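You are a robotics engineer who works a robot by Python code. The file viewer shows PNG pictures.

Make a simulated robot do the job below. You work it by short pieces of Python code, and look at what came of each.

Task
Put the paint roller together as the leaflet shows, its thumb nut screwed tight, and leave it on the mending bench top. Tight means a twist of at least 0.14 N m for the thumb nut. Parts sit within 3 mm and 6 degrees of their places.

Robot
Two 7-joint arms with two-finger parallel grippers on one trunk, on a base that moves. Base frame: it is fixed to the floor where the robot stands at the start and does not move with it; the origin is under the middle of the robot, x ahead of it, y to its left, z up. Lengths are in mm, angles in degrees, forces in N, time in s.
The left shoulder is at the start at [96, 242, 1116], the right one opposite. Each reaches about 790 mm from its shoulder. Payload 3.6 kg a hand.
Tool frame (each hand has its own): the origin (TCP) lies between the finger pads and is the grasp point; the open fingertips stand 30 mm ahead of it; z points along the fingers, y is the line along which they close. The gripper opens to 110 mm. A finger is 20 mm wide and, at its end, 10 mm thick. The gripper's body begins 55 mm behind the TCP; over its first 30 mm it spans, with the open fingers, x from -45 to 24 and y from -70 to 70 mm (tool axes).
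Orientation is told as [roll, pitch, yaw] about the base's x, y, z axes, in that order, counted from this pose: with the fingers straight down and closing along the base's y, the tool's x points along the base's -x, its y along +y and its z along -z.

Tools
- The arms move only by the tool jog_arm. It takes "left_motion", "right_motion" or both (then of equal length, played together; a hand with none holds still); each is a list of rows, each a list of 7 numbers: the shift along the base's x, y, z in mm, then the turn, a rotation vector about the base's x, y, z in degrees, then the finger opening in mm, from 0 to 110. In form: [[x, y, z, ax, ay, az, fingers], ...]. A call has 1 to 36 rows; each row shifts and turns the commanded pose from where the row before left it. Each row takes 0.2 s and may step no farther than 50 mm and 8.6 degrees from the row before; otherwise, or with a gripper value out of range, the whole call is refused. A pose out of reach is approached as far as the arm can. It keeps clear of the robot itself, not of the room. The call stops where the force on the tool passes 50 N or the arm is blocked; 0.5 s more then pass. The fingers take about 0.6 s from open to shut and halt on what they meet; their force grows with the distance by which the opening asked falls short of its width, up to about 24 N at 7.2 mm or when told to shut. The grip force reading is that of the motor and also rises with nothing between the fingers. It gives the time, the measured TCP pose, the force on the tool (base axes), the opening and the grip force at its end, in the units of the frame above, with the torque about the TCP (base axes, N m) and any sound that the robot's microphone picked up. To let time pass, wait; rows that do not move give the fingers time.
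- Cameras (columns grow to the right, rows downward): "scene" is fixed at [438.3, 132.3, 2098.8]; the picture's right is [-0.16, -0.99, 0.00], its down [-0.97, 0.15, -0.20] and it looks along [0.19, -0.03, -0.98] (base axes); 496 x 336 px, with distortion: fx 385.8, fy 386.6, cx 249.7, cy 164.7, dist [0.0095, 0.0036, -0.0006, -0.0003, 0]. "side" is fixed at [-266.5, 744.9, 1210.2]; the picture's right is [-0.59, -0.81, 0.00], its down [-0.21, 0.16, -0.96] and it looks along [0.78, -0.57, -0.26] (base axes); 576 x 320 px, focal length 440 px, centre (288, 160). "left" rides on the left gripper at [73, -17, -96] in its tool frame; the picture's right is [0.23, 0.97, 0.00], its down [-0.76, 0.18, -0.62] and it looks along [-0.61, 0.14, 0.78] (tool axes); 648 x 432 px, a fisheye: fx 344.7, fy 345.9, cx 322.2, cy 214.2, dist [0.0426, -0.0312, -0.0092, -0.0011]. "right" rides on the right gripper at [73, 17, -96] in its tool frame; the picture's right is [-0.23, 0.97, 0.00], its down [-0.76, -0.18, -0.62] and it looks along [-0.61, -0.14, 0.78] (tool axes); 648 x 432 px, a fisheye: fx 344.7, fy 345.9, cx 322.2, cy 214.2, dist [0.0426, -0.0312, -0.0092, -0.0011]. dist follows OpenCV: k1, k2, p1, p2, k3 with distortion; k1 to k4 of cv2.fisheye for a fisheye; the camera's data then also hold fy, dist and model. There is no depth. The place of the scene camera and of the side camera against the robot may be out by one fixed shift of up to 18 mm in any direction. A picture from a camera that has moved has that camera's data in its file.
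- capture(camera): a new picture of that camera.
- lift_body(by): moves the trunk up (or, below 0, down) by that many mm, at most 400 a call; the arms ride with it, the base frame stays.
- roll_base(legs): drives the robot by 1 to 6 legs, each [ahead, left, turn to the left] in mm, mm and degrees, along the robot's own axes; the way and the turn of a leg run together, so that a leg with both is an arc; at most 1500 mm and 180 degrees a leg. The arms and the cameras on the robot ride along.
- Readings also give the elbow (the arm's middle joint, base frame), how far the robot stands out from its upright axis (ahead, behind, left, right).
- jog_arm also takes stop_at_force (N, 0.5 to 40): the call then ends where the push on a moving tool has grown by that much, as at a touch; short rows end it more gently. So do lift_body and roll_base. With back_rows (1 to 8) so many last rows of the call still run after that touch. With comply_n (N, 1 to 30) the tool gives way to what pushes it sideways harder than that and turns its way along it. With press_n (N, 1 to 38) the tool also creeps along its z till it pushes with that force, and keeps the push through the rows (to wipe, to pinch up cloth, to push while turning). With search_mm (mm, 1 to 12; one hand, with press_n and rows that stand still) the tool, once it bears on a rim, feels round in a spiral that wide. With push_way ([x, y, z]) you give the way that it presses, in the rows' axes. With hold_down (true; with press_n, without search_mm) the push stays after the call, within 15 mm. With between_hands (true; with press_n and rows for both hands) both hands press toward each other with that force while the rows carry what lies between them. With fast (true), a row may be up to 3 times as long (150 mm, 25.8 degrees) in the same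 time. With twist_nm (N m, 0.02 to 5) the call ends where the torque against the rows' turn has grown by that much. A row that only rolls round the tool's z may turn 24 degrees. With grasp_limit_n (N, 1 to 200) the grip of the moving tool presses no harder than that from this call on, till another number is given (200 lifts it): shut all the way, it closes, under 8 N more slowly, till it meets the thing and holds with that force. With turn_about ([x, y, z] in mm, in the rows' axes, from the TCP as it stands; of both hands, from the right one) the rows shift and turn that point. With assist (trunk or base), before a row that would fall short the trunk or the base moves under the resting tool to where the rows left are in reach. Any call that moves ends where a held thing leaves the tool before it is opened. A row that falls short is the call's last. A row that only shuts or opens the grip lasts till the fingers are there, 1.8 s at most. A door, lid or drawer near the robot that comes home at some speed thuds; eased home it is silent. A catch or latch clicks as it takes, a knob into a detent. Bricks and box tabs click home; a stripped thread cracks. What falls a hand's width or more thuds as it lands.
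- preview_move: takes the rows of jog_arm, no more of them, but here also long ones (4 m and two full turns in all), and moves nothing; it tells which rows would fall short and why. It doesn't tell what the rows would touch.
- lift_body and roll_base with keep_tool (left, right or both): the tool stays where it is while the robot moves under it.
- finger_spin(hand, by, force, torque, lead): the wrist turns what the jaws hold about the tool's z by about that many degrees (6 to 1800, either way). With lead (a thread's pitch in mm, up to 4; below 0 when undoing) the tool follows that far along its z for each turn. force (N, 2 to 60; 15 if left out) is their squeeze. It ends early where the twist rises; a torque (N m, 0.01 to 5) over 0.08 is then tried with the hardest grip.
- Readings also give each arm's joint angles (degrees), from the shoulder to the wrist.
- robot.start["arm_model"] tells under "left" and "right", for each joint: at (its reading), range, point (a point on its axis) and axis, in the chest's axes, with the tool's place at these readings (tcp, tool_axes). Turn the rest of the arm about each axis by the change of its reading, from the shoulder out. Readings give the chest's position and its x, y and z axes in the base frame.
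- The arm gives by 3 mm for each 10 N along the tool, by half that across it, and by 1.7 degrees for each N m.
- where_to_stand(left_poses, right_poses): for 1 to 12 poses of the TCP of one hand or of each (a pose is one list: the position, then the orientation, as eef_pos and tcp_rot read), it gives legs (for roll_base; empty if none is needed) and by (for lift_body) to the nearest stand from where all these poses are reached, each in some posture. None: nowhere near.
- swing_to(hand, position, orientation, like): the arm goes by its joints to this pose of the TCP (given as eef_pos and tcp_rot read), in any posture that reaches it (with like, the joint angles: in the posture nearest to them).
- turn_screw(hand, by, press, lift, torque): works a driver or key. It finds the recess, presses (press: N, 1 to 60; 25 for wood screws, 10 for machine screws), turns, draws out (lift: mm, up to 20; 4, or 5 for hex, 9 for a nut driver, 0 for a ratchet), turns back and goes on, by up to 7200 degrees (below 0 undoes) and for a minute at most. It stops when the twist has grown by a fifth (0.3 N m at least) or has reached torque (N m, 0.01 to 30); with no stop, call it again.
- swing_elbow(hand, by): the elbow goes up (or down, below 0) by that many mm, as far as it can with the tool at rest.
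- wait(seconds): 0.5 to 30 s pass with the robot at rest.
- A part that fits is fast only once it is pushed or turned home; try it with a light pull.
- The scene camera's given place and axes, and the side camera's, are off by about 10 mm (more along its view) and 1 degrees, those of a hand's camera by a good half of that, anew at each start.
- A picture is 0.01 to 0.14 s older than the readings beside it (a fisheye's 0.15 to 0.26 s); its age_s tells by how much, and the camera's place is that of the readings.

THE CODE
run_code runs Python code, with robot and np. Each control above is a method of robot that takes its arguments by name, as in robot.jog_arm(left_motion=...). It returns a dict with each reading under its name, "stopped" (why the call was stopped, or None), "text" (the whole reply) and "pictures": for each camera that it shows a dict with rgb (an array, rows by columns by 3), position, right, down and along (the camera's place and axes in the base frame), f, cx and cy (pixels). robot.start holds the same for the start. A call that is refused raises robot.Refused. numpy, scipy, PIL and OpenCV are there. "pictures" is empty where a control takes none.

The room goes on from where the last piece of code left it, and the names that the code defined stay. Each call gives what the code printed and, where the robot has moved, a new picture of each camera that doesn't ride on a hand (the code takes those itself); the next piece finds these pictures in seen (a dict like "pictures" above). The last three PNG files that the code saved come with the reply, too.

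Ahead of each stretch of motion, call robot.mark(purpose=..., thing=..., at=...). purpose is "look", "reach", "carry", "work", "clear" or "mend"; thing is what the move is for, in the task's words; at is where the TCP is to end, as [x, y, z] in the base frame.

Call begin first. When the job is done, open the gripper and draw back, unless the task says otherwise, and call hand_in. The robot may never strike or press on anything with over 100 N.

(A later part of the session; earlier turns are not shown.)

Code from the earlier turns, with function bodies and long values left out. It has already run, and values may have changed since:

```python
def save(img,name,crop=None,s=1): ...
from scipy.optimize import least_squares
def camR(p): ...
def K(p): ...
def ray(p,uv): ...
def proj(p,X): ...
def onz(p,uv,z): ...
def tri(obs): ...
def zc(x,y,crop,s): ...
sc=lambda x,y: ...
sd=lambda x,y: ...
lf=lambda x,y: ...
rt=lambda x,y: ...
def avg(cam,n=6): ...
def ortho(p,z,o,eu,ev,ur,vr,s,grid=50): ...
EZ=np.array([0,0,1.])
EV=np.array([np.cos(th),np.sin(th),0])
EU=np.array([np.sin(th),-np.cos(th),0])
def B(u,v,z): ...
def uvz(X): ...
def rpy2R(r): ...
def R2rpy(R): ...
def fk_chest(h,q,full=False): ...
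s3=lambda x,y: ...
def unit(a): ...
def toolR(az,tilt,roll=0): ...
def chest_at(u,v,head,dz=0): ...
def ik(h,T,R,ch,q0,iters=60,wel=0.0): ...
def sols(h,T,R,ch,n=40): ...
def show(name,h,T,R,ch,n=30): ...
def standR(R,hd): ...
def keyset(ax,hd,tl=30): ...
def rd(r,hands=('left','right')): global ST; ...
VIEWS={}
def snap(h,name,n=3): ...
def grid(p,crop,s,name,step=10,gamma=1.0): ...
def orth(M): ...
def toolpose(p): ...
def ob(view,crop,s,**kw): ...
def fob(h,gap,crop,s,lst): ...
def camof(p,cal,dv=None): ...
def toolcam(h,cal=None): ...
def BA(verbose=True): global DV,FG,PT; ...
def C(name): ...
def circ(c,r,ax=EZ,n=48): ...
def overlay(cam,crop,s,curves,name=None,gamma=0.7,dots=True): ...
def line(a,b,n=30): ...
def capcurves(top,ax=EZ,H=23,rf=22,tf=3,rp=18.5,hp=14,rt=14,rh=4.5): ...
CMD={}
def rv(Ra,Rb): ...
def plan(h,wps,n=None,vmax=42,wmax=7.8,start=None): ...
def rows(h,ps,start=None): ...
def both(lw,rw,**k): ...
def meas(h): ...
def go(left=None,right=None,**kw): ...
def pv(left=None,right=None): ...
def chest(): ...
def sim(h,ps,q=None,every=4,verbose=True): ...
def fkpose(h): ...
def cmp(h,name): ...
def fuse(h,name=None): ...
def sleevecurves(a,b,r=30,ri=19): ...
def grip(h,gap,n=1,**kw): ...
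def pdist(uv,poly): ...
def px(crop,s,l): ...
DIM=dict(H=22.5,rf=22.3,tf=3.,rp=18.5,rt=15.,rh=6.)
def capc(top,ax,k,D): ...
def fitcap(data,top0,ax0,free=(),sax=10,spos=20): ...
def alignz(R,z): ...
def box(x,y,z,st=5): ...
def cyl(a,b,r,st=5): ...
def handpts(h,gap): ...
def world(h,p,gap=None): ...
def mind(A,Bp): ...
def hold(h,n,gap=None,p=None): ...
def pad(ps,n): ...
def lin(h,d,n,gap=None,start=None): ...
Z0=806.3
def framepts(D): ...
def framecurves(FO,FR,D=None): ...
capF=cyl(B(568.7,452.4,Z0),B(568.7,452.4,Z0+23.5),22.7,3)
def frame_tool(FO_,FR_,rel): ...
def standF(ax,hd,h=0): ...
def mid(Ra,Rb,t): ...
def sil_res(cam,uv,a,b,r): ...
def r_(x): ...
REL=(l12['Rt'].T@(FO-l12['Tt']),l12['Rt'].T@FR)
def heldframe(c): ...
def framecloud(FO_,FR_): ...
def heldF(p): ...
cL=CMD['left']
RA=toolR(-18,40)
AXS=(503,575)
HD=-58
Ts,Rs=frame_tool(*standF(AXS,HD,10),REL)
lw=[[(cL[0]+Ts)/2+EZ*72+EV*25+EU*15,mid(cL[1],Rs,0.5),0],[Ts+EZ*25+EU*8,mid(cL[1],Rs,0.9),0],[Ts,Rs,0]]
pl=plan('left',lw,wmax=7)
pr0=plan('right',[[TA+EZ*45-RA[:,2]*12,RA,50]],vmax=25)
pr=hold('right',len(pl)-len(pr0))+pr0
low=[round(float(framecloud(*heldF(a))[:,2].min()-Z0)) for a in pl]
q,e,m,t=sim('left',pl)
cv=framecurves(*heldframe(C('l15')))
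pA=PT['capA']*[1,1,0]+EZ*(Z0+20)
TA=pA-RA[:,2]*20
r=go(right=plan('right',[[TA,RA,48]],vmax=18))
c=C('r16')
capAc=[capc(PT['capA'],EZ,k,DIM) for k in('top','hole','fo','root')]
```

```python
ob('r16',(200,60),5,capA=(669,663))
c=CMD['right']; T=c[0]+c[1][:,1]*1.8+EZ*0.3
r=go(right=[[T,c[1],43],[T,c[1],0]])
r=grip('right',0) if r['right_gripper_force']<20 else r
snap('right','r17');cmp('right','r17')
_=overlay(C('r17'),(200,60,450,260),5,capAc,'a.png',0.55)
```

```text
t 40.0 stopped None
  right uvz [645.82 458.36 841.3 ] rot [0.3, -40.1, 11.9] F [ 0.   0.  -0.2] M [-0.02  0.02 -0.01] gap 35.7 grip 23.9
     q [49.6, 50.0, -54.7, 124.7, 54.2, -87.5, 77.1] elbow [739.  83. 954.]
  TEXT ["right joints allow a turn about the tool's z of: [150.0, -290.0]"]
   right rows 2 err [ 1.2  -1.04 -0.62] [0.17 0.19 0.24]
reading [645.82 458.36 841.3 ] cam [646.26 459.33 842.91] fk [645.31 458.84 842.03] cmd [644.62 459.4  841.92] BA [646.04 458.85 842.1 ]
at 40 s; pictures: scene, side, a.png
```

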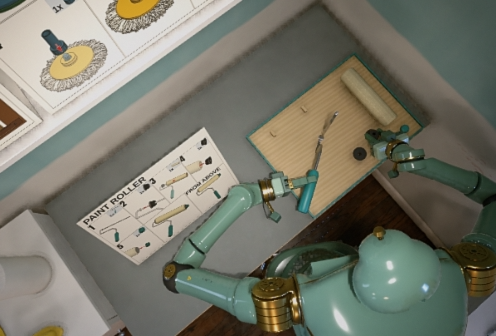

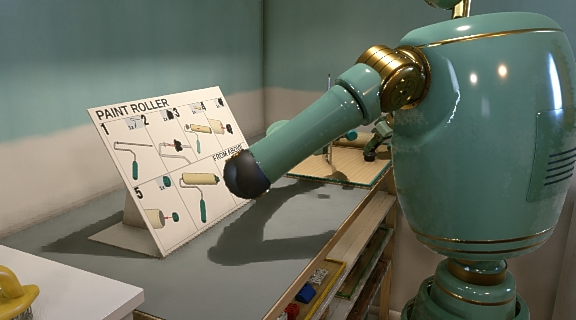

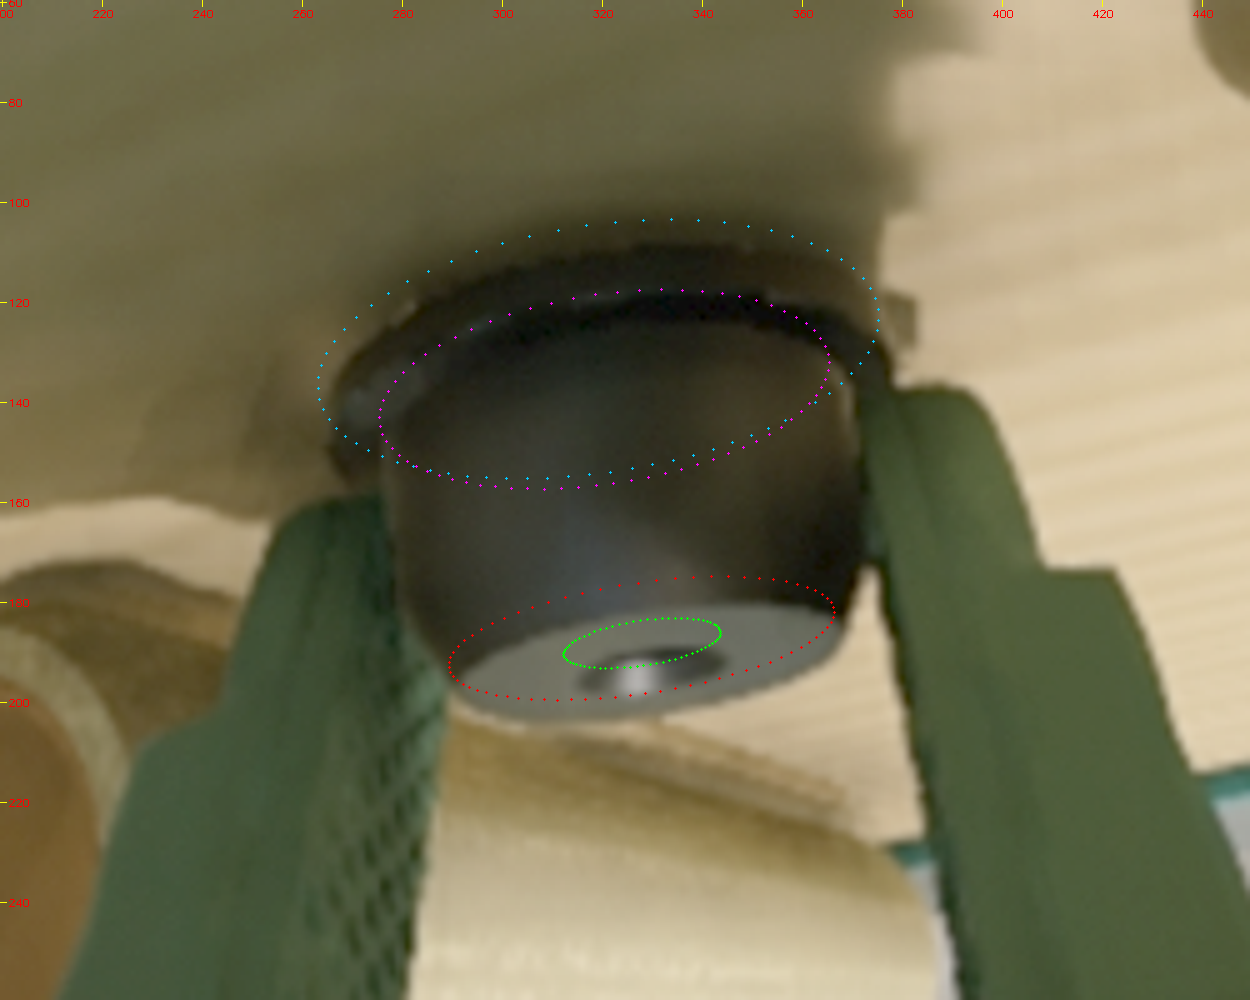

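```python
fuse('right','r17'); cR=CMD['right']
FOs,FRs=heldframe(C('l15')); FOs=FOs+EZ*2; TIP=FOs+FRs@[253,0,0]; print(uvz(TIP),uvz(FRs[:,0]))
c=C('r17'); capfo_t=c['Rt'].T@(PT['capA']*[1,1,0]+EZ*(Z0+1)-c['Tt']); capfo_t[1]=0; print(capfo_t)
R1_=toolR(30,40); T1=TIP+EZ*20-R1_@capfo_t
back=-(np.cos(np.radians(30))*EV-np.sin(np.radians(30))*EU)
pr=plan('right',[[cR[0]+EZ*45,cR[1],0],[T1+back*60+EU*15-EZ*15,mid(cR[1],R1_,0.85),0],[T1,R1_,0]])
FC=framecloud(FOs,FRs)
def capcloud(p): 
    fo=p[0]+p[1]@capfo_t; return cyl(fo,fo+EZ*23.5,22.7,4)
print([round(mind(np.r_[world('right',b,36),capcloud(b)],FC)) for b in pr])
down=lin('right',-EZ*272,12,start=pr[-1])
print('slide: hand to frame',[round(mind(world('right',b,36),FC)) for b in down],'to left',[round(mind(world('right',b,56),world('left',CMD['left'],31))) for b in down],'capF',mind(world('right',down[-1],56),capF))
pv(right=pr+down);sim('right',pr+down)
robot.mark(purpose='carry',thing='end cap',at=list(T1))
r=go(right=pr)
snap('left','l18');snap('right','r18');cmp('left','l18');cmp('right','r18')
c=C('r18'); fo=c['Tt']+c['Rt']@capfo_t
cv=[capc(fo+EZ*DIM['H'],EZ,k,DIM) for k in('top','hole','fo','root')]+[line(TIP,TIP-EZ*60)]
_=overlay(c,(220,0,440,220),5,cv,'a.png',0.6)
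_=overlay(C('l18'),(40,170,200,270),8,cv,'b.png',0.6)
```

```text
[ 500.95  577.   1083.24] [-0.  0.  1.]
[12.48  0.   34.97]
[130, 130, 133, 134, 122, 104, 85, 66, 43, 18, 19, 20]
slide: hand to frame [14, 14, 14, 14, 14, 11, 10, 10, 10, 10, 10, 10] to left [164, 150, 137, 125, 117, 112, 107, 98, 92, 91, 91, 91] capF 47.30081910007469
every row is in reach
    3 [ 65  52 -49 129  80 -97  71] [ 761  107 1005] err 0.0 dq 10
    7 [  90   40  -48  116  113 -107   58] [ 755  199 1083] err 0.0 dq 6
    11 [  96   23  -50   99  116 -108   46] [ 705  278 1105] err 0.001 dq 2
    15 [  83   25  -50  106  103 -102   41] [ 708  260 1037] err 0.0 dq 3
    19 [ 70  26 -51 108  91 -94  33] [698 234 976] err 0.0 dq 3
    23 [ 58  25 -52 104  78 -84  23] [680 207 927] err 0.0 dq 3
t 43.6 stopped None
  right uvz [ 505.3   565.29 1138.8 ] rot [-0.5, -39.7, 60.0] F [ 0.6   0.23 -0.3 ] M [0.   0.   0.01] gap 35.7 grip 23.4
     q [96.8, 22.6, -50.2, 99.2, 115.6, -108.4, 46.4] elbow [ 706.  277. 1108.]
  TEXT ["right joints allow a turn about the tool's z of: [180.0, -240.0]"]
   right rows 12 err [-2.11 -0.52  0.75] [-0.07 -0.48 -0.17]
reading [337.84 491.67 950.  ] cam [340.27 490.3  949.5 ] fk [338.65 491.69 950.15] cmd [337.79 491.59 950.  ] BA [339.06 490.99 949.75]
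reading [ 505.3   565.29 1138.8 ] cam [ 504.07  566.51 1140.3 ] fk [ 504.9   565.18 1138.89] cmd [ 507.41  565.81 1138.05] BA [ 504.68  565.9  1139.55]
at 44 s; pictures: scene, side, a.png, b.png
```

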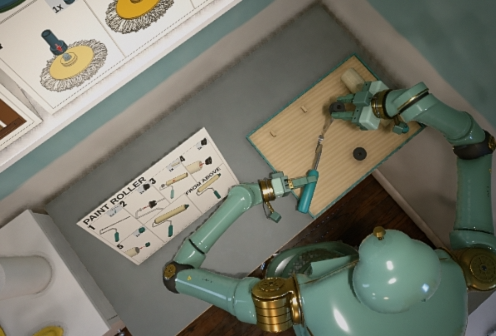

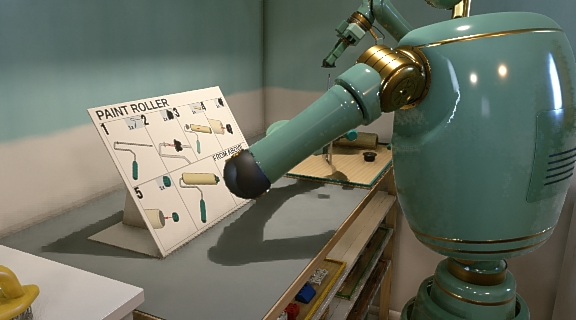

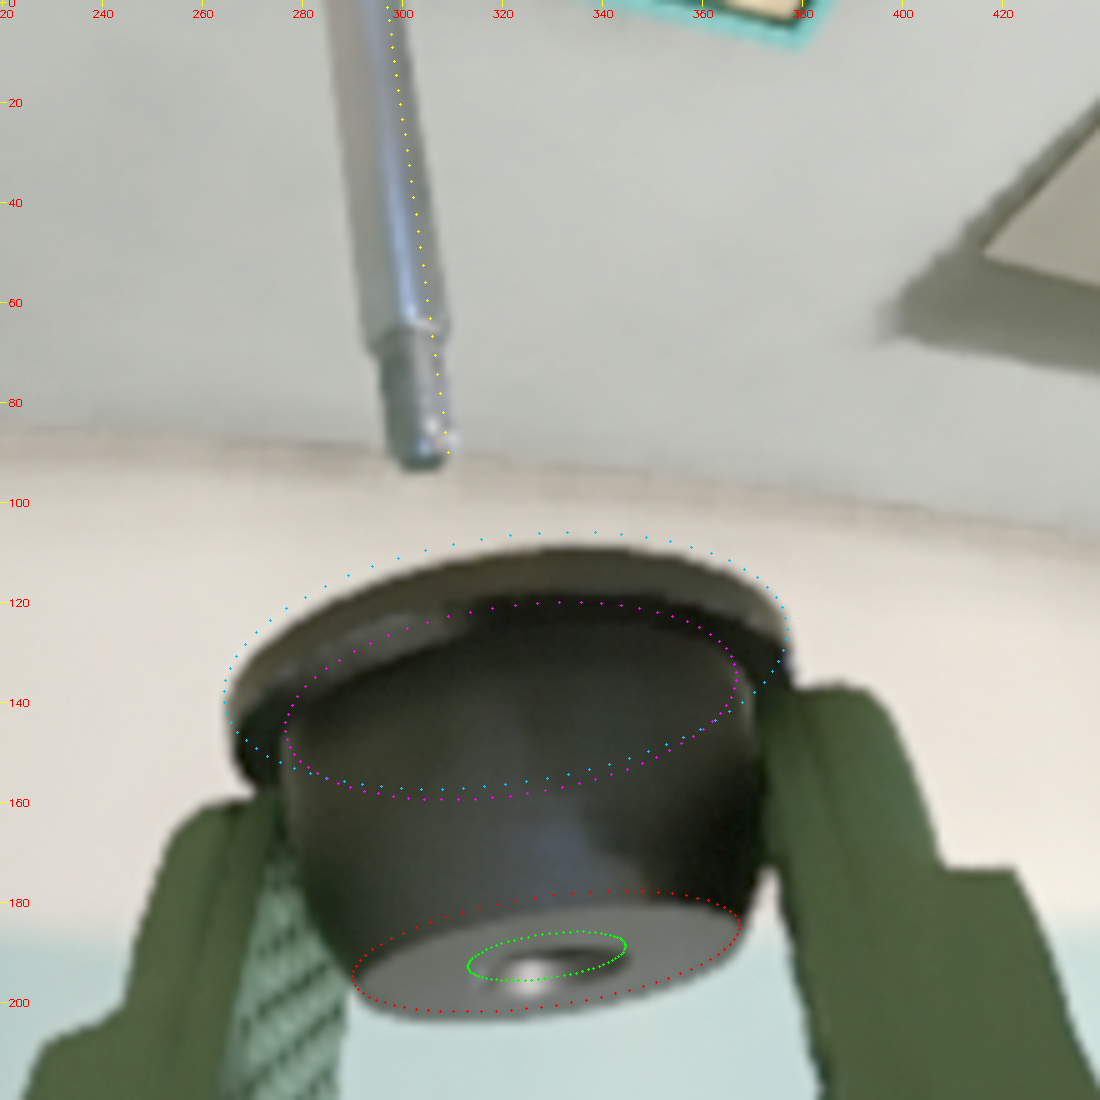

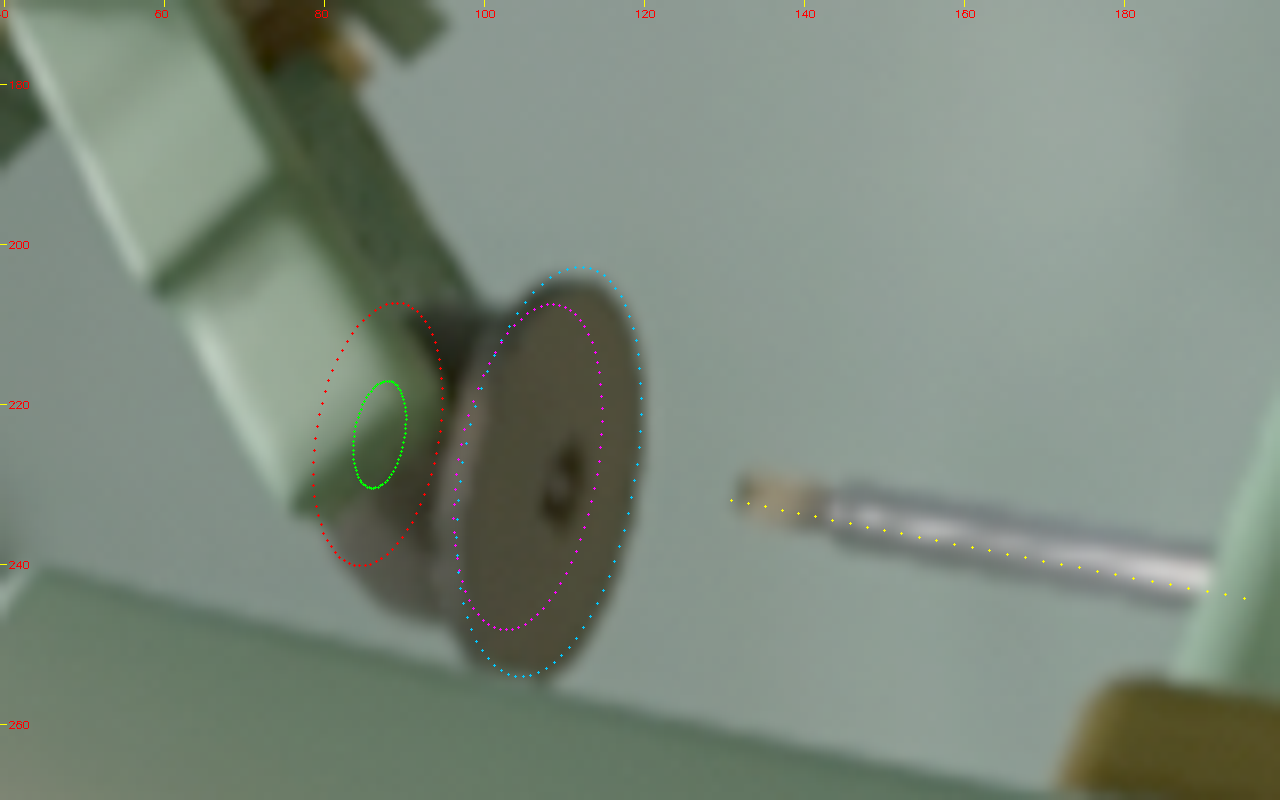

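```python
r18,l18=C('r18'),C('l18')
cr,cl=((220,0),5),((40,170),8)
tip,e=tri([(r18,zc(421,464,*cr)),(l18,zc(738,490,*cl))]);print('tip',uvz(tip),e)
sh,e=tri([(r18,zc(406,335,*cr)),(l18,zc(836,510,*cl))]);print('shoulder',uvz(sh),e)
dr=[(r18,'top',px(*cr,[(356,988),(400,1016),(480,1022),(580,1012),(680,982),(741,935),(700,910),(600,906),(480,925),(400,956)])),
(r18,'fo',px(*cr,[(228,705),(280,640),(380,587),(480,557),(580,545),(680,555),(760,590)])),
(r18,'hole',px(*cr,[(470,980),(550,997),(632,960),(560,946)]))]
dl=[(l18,'fo',px(*cl,[(590,277),(630,320),(644,410),(635,520),(600,620),(560,675),(530,683),(485,640),(468,550),(478,440),(515,330)])),
(l18,'ohole',px(*cl,[(573,441),(585,480),(554,533),(541,495)]))]
top,ax,_=fitcap(dr+dl,fo+EZ*23.5,EZ); cfo=top-ax*DIM['H']; print('cap',uvz(cfo),uvz(ax))
def planen(cam,uvs):
    ds=np.array([ray(cam,q)[1] for q in uvs]); return np.linalg.svd(ds)[2][-1]
n1=planen(r18,px(*cr,[(421,464),(406,335),(367,3)])); n2=planen(l18,list(px(*cl,[(738,490),(836,510),(1200,575)]))+list(px((110,200),4,[(585,215),(800,247),(980,275)])))
ad=unit(np.cross(n1,n2)); ad*=np.sign(ad[2]); print('axle dir',uvz(ad)*100)
col=onz(C('r15'),zc(321,548,(540,30),8),Z0+25); print('collar from r15',uvz(col))
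print('offset cap-tip',uvz(cfo-tip))
cv=[capc(top,ax,k,DIM) for k in('top','hole','fo','ohole')]+[line(tip+ad*45,tip-ad*60)]
_=overlay(r18,(220,0,440,220),4,cv,'a.png',0.6)
_=overlay(l18,(60,190,200,270),8,cv,'b.png',0.6)
```

```text
tip [ 503.68  577.08 1084.13] [0.5, 0.5]
shoulder [ 503.47  576.71 1071.34] [0.1, 0.1]
rms 0.9056019113512234 sig [0.12 0.16 0.08 0.3  0.27]
cap [ 498.38  578.55 1105.05] [-0.03  0.    1.  ]
axle dir [  0.73   0.45 100.  ]
collar from r15 [503.59 577.23 831.3 ]
offset cap-tip [-5.29  1.47 20.91]
at 44 s; pictures: a.png, b.png
```

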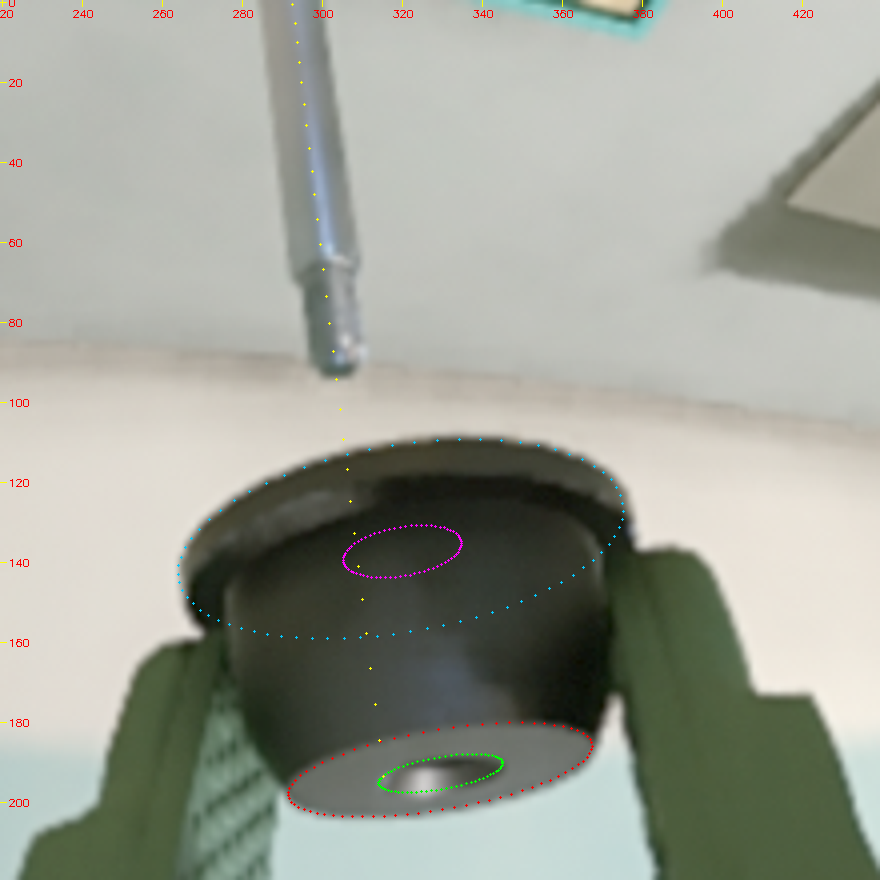

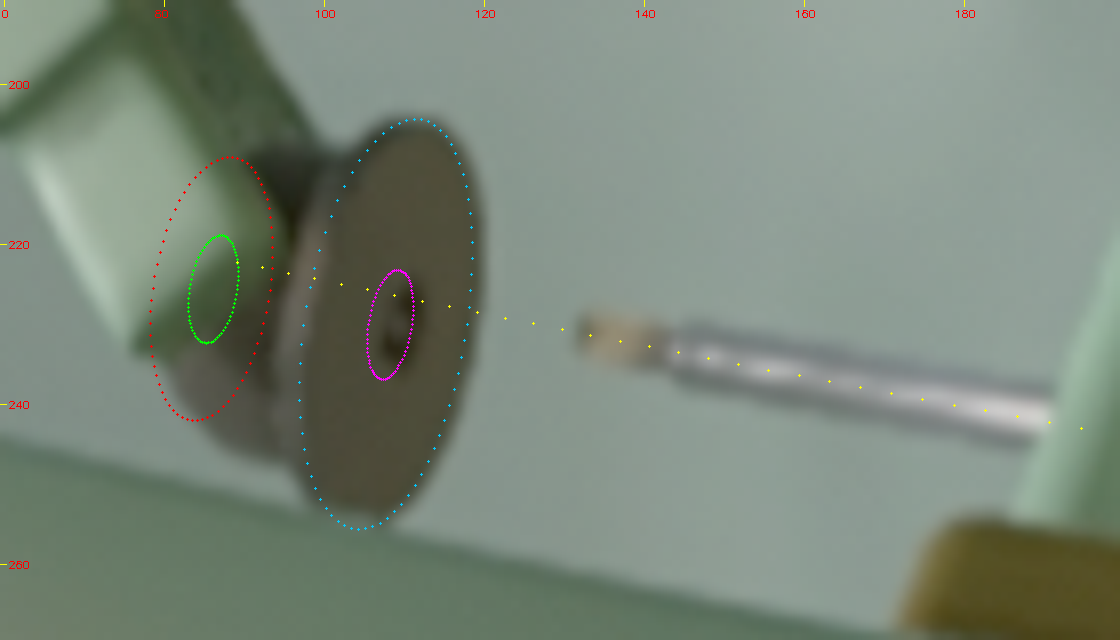

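```python
TIP=tip.copy()
CMD['right'][0],CMD['right'][1]=r18['Tt'],r18['Rt']
c=CMD['right']; d=B(5.6,-1.3,0)
ps=[[c[0]+d*0.5-EZ*3,c[1],0],[c[0]+d-EZ*7,c[1],0]]
ps+=lin('right',-EZ*45,9,start=ps[-1])
robot.mark(purpose='work',thing='end cap onto the axle',at=list(ps[-1][0]-EZ*220))
r=go(right=ps,stop_at_force=3.0); rd(r,['left'])
snap('left','l19');snap('right','r19');cmp('right','r19')
cv=[line(TIP,TIP-EZ*80)]
_=overlay(C('r19'),(220,40,440,260),4,cv,'a.png',0.6)
_=overlay(C('l19'),(90,180,230,280),8,cv,'b.png',0.6)
```

```text
t 46.2 stopped None
  right uvz [ 510.86  563.72 1084.5 ] rot [-0.4, -39.7, 60.0] F [-1.05 -1.82 -0.3 ] M [-0.02  0.    0.01] gap 35.7 grip 24.0
     q [87.6, 24.3, -49.2, 103.9, 108.7, -105.8, 43.5] elbow [ 708.  265. 1062.]
  TEXT ["right joints allow a turn about the tool's z of: [140.0, -240.0]"]
   right rows 11 err [ 0.57 -0.88 -3.05] [-0.07 -0.01  0.03]
t 46.2 stopped None
  left uvz [337.84 491.67 950.1 ] rot [-90.0, 0.1, 4.2] F [ 0.65  1.13 -1.6 ] M [ 0.07  0.03 -0.05] gap 31.4 grip 24.0
     q [35.0, 56.0, -45.5, 124.5, 148.3, -38.1, 16.8] elbow [-114.  512.  948.]
reading [ 510.86  563.72 1084.5 ] cam [ 512.65  565.28 1085.28] fk [ 511.83  563.19 1083.59] cmd [ 510.28  564.6  1087.55] BA [ 511.75  564.5  1084.89]
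at 46 s; pictures: scene, side, a.png, b.png
```

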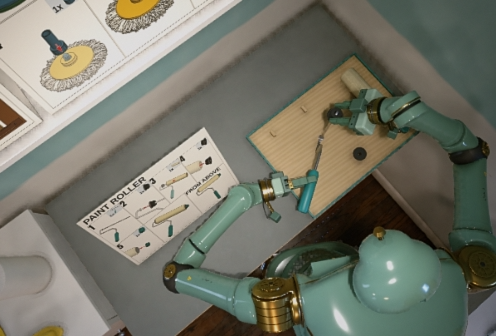

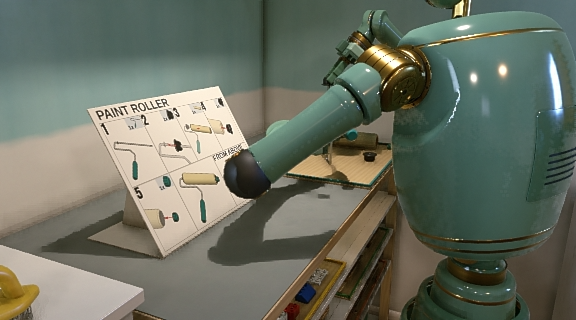

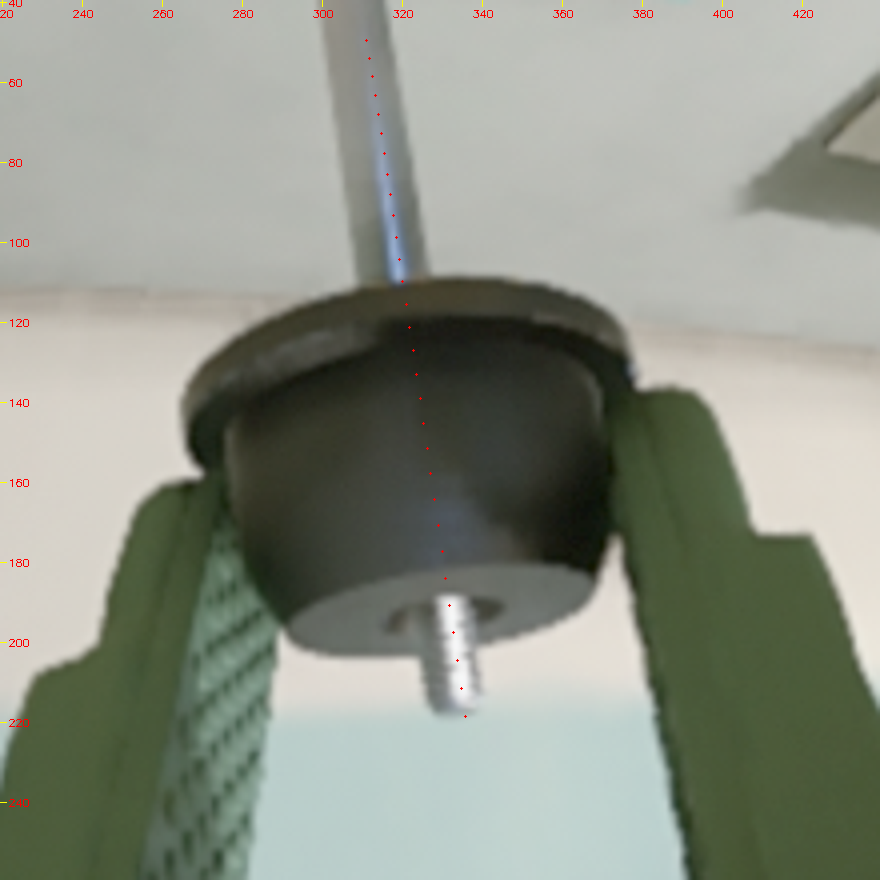

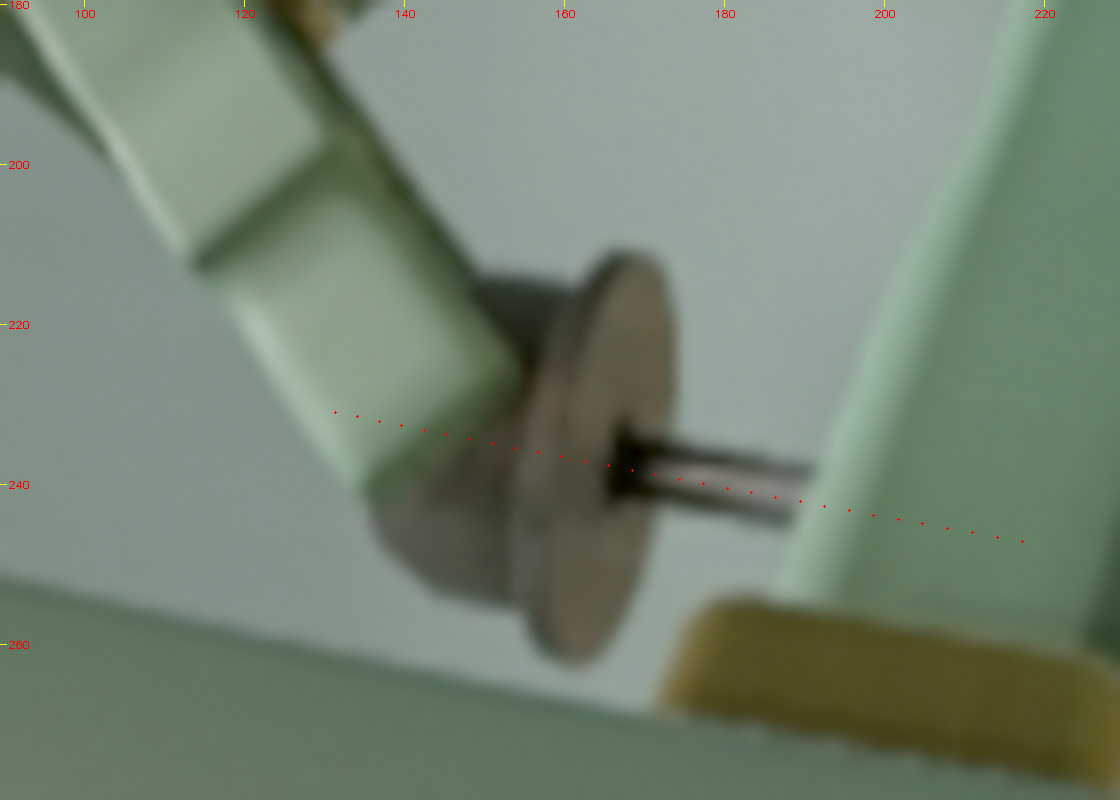

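```python
fuse('right','r19'); c=CMD['right']
ps=plan('right',[[c[0]+B(-0.7,-1.0,-192),c[1],0]],vmax=16)
ps=[[p[0]+B(-0.4,-0.7,0)*(1-(i+1)/len(ps)),p[1],0] for i,p in enumerate(ps)]
r=go(right=ps); rd(r,['left'])
snap('right','r20');cmp('right','r20')
_=overlay(C('r20'),(220,20,440,260),4,[line(TIP-EZ*150,TIP-EZ*253),circ(TIP-EZ*252,8.5)],'a.png',0.6)
```

```text
t 49.3 stopped None
  right uvz [513.52 562.54 892.2 ] rot [-0.3, -39.8, 60.1] F [-0.27 -0.88 -0.4 ] M [-0.04  0.03  0.02] gap 35.7 grip 23.7
     q [60.7, 26.0, -51.0, 106.2, 81.9, -87.8, 25.7] elbow [687. 208. 938.]
  TEXT ["right joints allow a turn about the tool's z of: [150.0, -200.0]"]
   right rows 14 err [ 2.44 -0.52 -0.26] [0.03 0.13 0.15]
t 49.3 stopped None
  left uvz [337.98 491.71 950.  ] rot [-90.0, 0.1, 4.2] F [-0.1   0.63 -2.9 ] M [0.05 0.01 0.01] gap 31.4 grip 23.8
     q [35.1, 56.1, -45.5, 124.7, 148.3, -37.9, 16.9] elbow [-114.  512.  948.]
reading [513.52 562.54 892.2 ] cam [512.37 565.5  893.42] fk [511.15 562.88 893.2 ] cmd [511.08 563.06 892.46] BA [512.94 564.02 892.81]
at 49 s; pictures: scene, side, a.png
```

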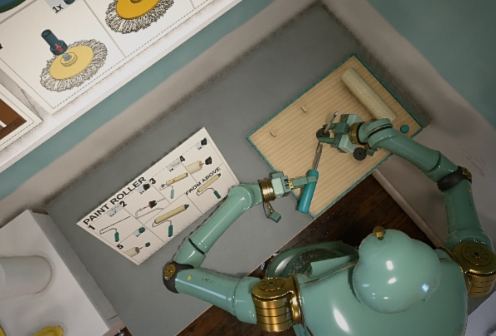

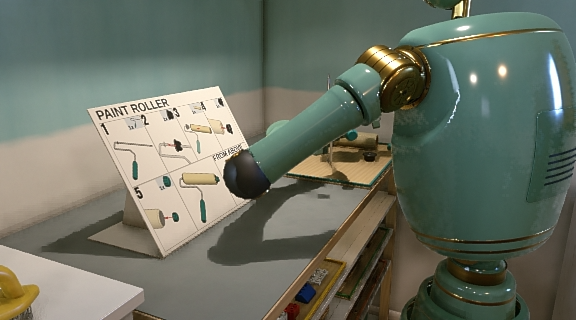

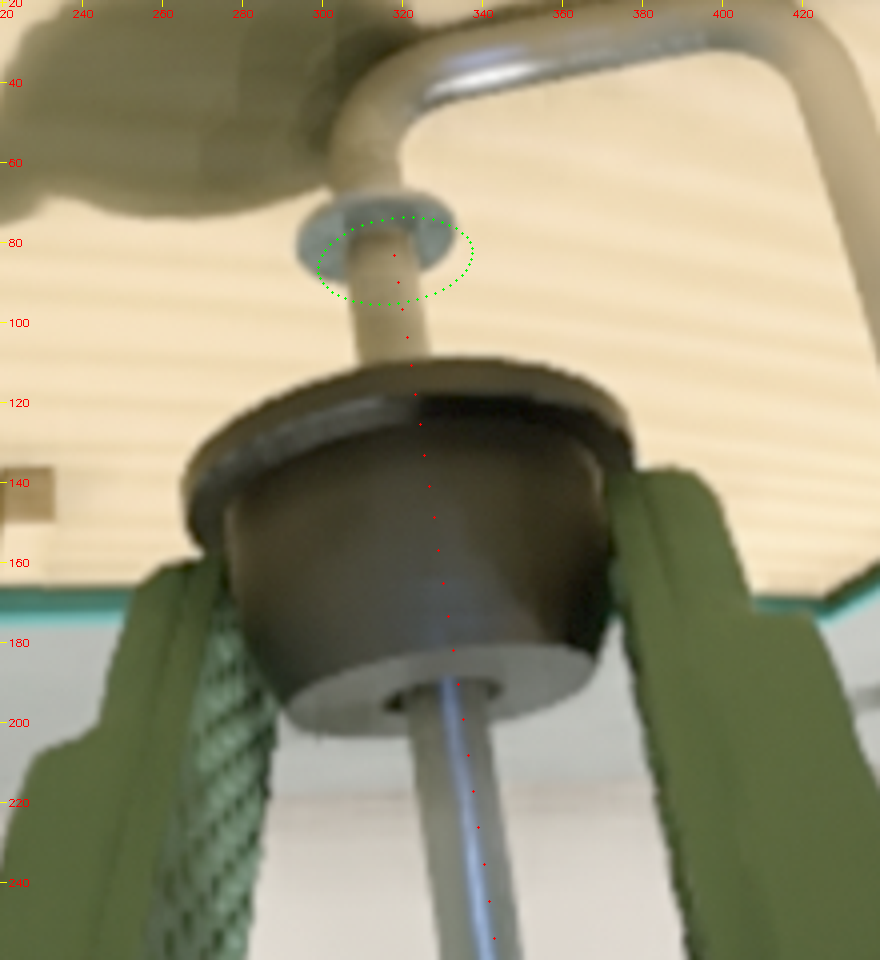

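```python
r=go(right=lin('right',-EZ*35,8),stop_at_force=9.0); rd(r,['left'])
snap('right','r21');snap('left','l21');cmp('right','r21')
c=C('r21');print('flange z',(c['Tt']+c['Rt']@capfo_t)[2])
_=overlay(C('r21'),(220,20,440,260),4,[line(TIP-EZ*150,TIP-EZ*253)],'a.png',0.6)
_=grid(VIEWS['l21'],(360,220,480,320),8,'b.png',20,0.6)
```

```text
t 51.5 stopped stopped in row 8 (right hand): the force on the tool changed by as much as was asked; the commanded pose now lies on the row's line, as far along as the tool got
  right uvz [512.05 563.38 867.1 ] rot [-0.4, -39.9, 60.1] F [0.14 0.84 1.7 ] M [ 0.07 -0.03  0.01] gap 35.7 grip 24.0
     q [56.9, 25.4, -50.5, 104.8, 78.3, -85.2, 22.2] elbow [679. 200. 924.]
  TEXT ["right joints allow a turn about the tool's z of: [160.0, -200.0]", "stopped in row 8 (right hand): the force on the tool changed by as much as was asked; the commanded pose now lies on the row's line, as far along as the tool got"]
   right rows 8 err [0.97 0.32 9.64] [0.16 0.11 0.08]
t 51.5 stopped stopped in row 8 (right hand): the force on the tool changed by as much as was asked; the commanded pose now lies on the row's line, as far along as the tool got
  left uvz [337.83 491.45 950.  ] rot [-90.0, 0.1, 4.2] F [ 0.66 -0.26 -2.1 ] M [0.01 0.   0.  ] gap 31.4 grip 24.0
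     q [35.0, 56.0, -45.5, 124.6, 148.3, -38.0, 16.8] elbow [-114.  512.  948.]
reading [512.05 563.38 867.1 ] cam [510.27 564.22 868.36] fk [512.25 562.29 865.95] cmd [512.05 563.38 867.1 ] BA [511.16 563.8  867.73]
flange z 832.9067983560765
at 52 s; pictures: scene, side, a.png, b.png
```

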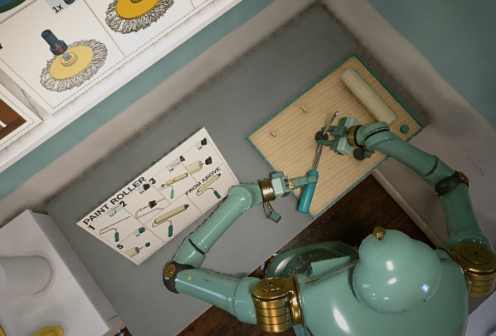

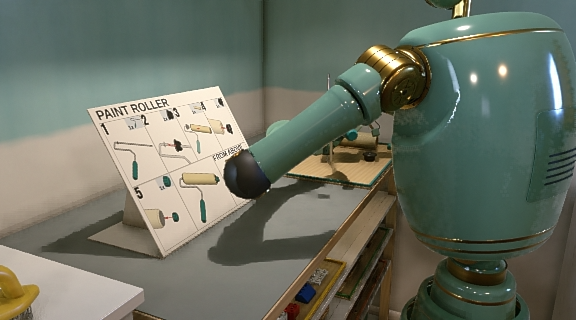

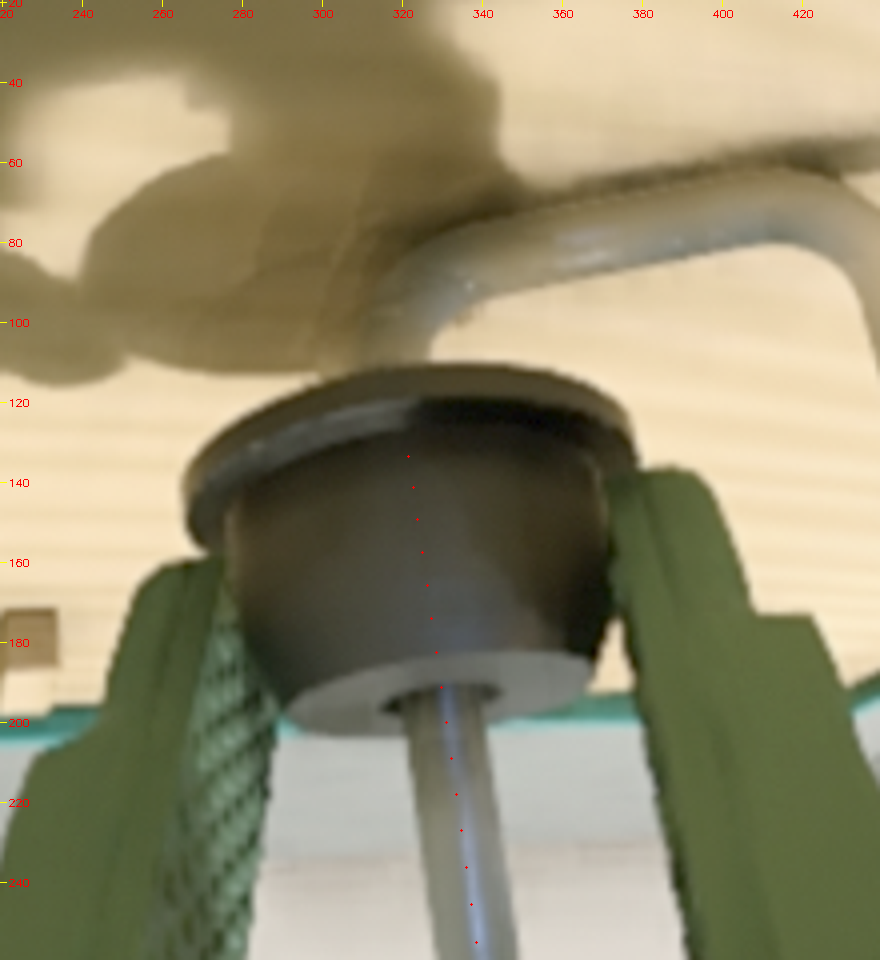

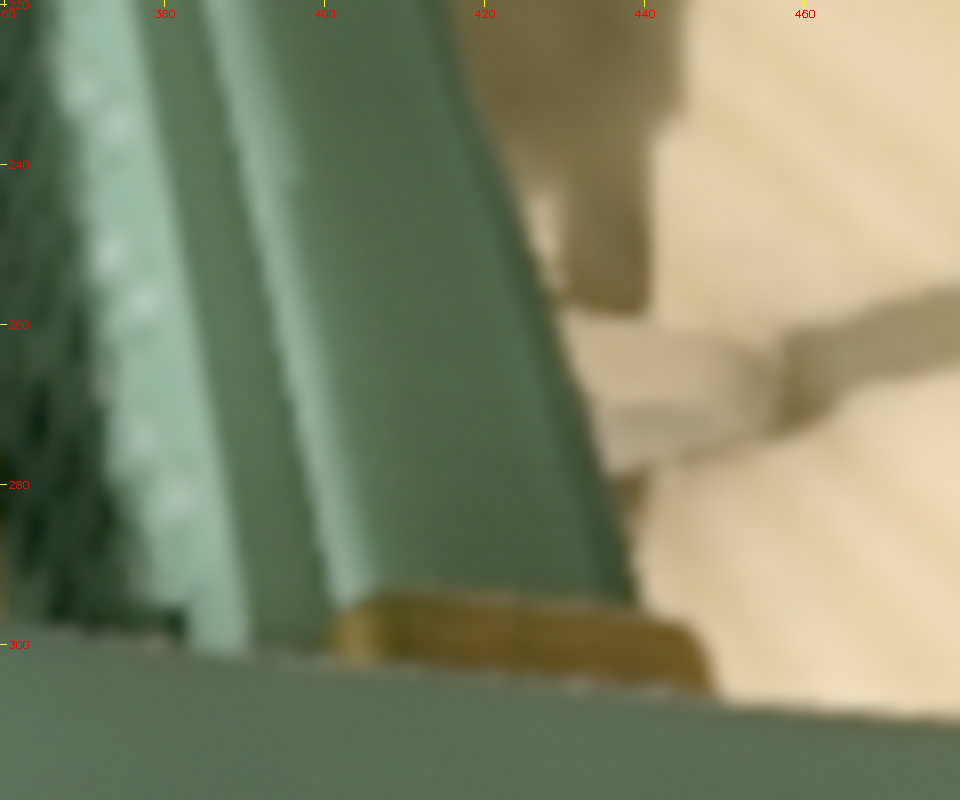

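```python
tc=toolcam('right')
cr=((220,20),4)
def capfit_tool(toppts,fopts,cr,guess=None):
    up=R1_.T@EZ
    d=[(tc,'top',px(*cr,toppts)),(tc,'fo',px(*cr,fopts))]
    top,ax,_=fitcap(d,capfo_t+up*(DIM['H']+1),up,sax=0.5,spos=1.0); return top-ax*DIM['H'],ax
f20,a20=capfit_tool([(287,712),(330,735),(380,738),(540,711),(596,668),(560,648),(500,644),(380,660),(320,683)],[(183,485),(230,425),(320,380),(400,360),(470,356),(550,367),(610,397)],cr)
f21,a21=capfit_tool([(286,714),(330,735),(380,738),(540,714),(594,676),(560,656),(500,652),(380,666),(320,688)],[(185,485),(230,428),(320,383),(400,365),(470,362),(550,372),(610,402)],cr)
print(f20,f21,a20,a21)
colp=px(*cr,[(297,250),(310,272),(340,282),(430,270),(455,235),(445,208)]); coll=px(*cr,[(310,212),(345,195),(385,187),(425,193)])
def r_(x):
    c0=f20-a20*x[0]+np.array([0,x[2],0]); return np.r_[pdist(colp,proj(tc,circ(c0,x[1],a20))),pdist(coll,proj(tc,circ(c0-a20*x[3],x[1],a20))),(x[3]-1.5)*2]
s=least_squares(r_,[27,8.5,0,1.5]);print('gap in r20, radius, side, thickness',s.x,s.fun)
# travel from the bottom wire's inner edge
def wire_h(cam,fo,ax,uv):
    out=[]
    for q in uv:
        o,d=ray(cam,q); n=unit(np.cross(ax,[0,1,0])); t=((fo-o)@n)/(d@n); X=o+t*d
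        out.append([(X-fo)@ax,X[1]])
    return np.array(out)
print(wire_h(tc,f20,a20,px(*cr,[(480,94),(560,75),(640,59),(700,49)])))
print(wire_h(tc,f21,a21,px(*cr,[(500,293),(580,276),(660,259),(740,245)])))
_=overlay(dict(tc,rgb=VIEWS['r20']['rgb']),(260,20,440,140),7,[circ(f20-a20*s.x[0]+np.array([0,s.x[2],0]),s.x[1],a20)],'a.png',0.8)
_=grid(VIEWS['r21'],(260,40,460,140),7,'b.png',20,0.8)
sdp,_=avg('side',4); _=grid(sdp,(300,120,360,175),16,'c.png',10,0.7)
```

```text
rms 0.27876098806840816 sig [0.17 0.1  0.32 0.29 0.3 ]
rms 0.4185316472035635 sig [0.17 0.1  0.32 0.29 0.3 ]
[11.33  0.09 34.79] [11.16  0.15 34.57] [-0.64  0.   -0.77] [-0.65 -0.01 -0.76]
gap in r20, radius, side, thickness [28.11  8.66  0.35  1.2 ] [ 0.2   0.04 -0.55  0.33 -0.2   0.56  0.31 -0.39 -0.24 -0.3  -0.6 ]
[[-45.71  14.61]
 [-46.27  23.98]
 [-46.6   33.34]
 [-46.68  40.39]]
[[-18.91  12.43]
 [-19.23  21.01]
 [-19.67  29.64]
 [-19.87  38.29]]
at 52 s; pictures: a.png, b.png, c.png
```

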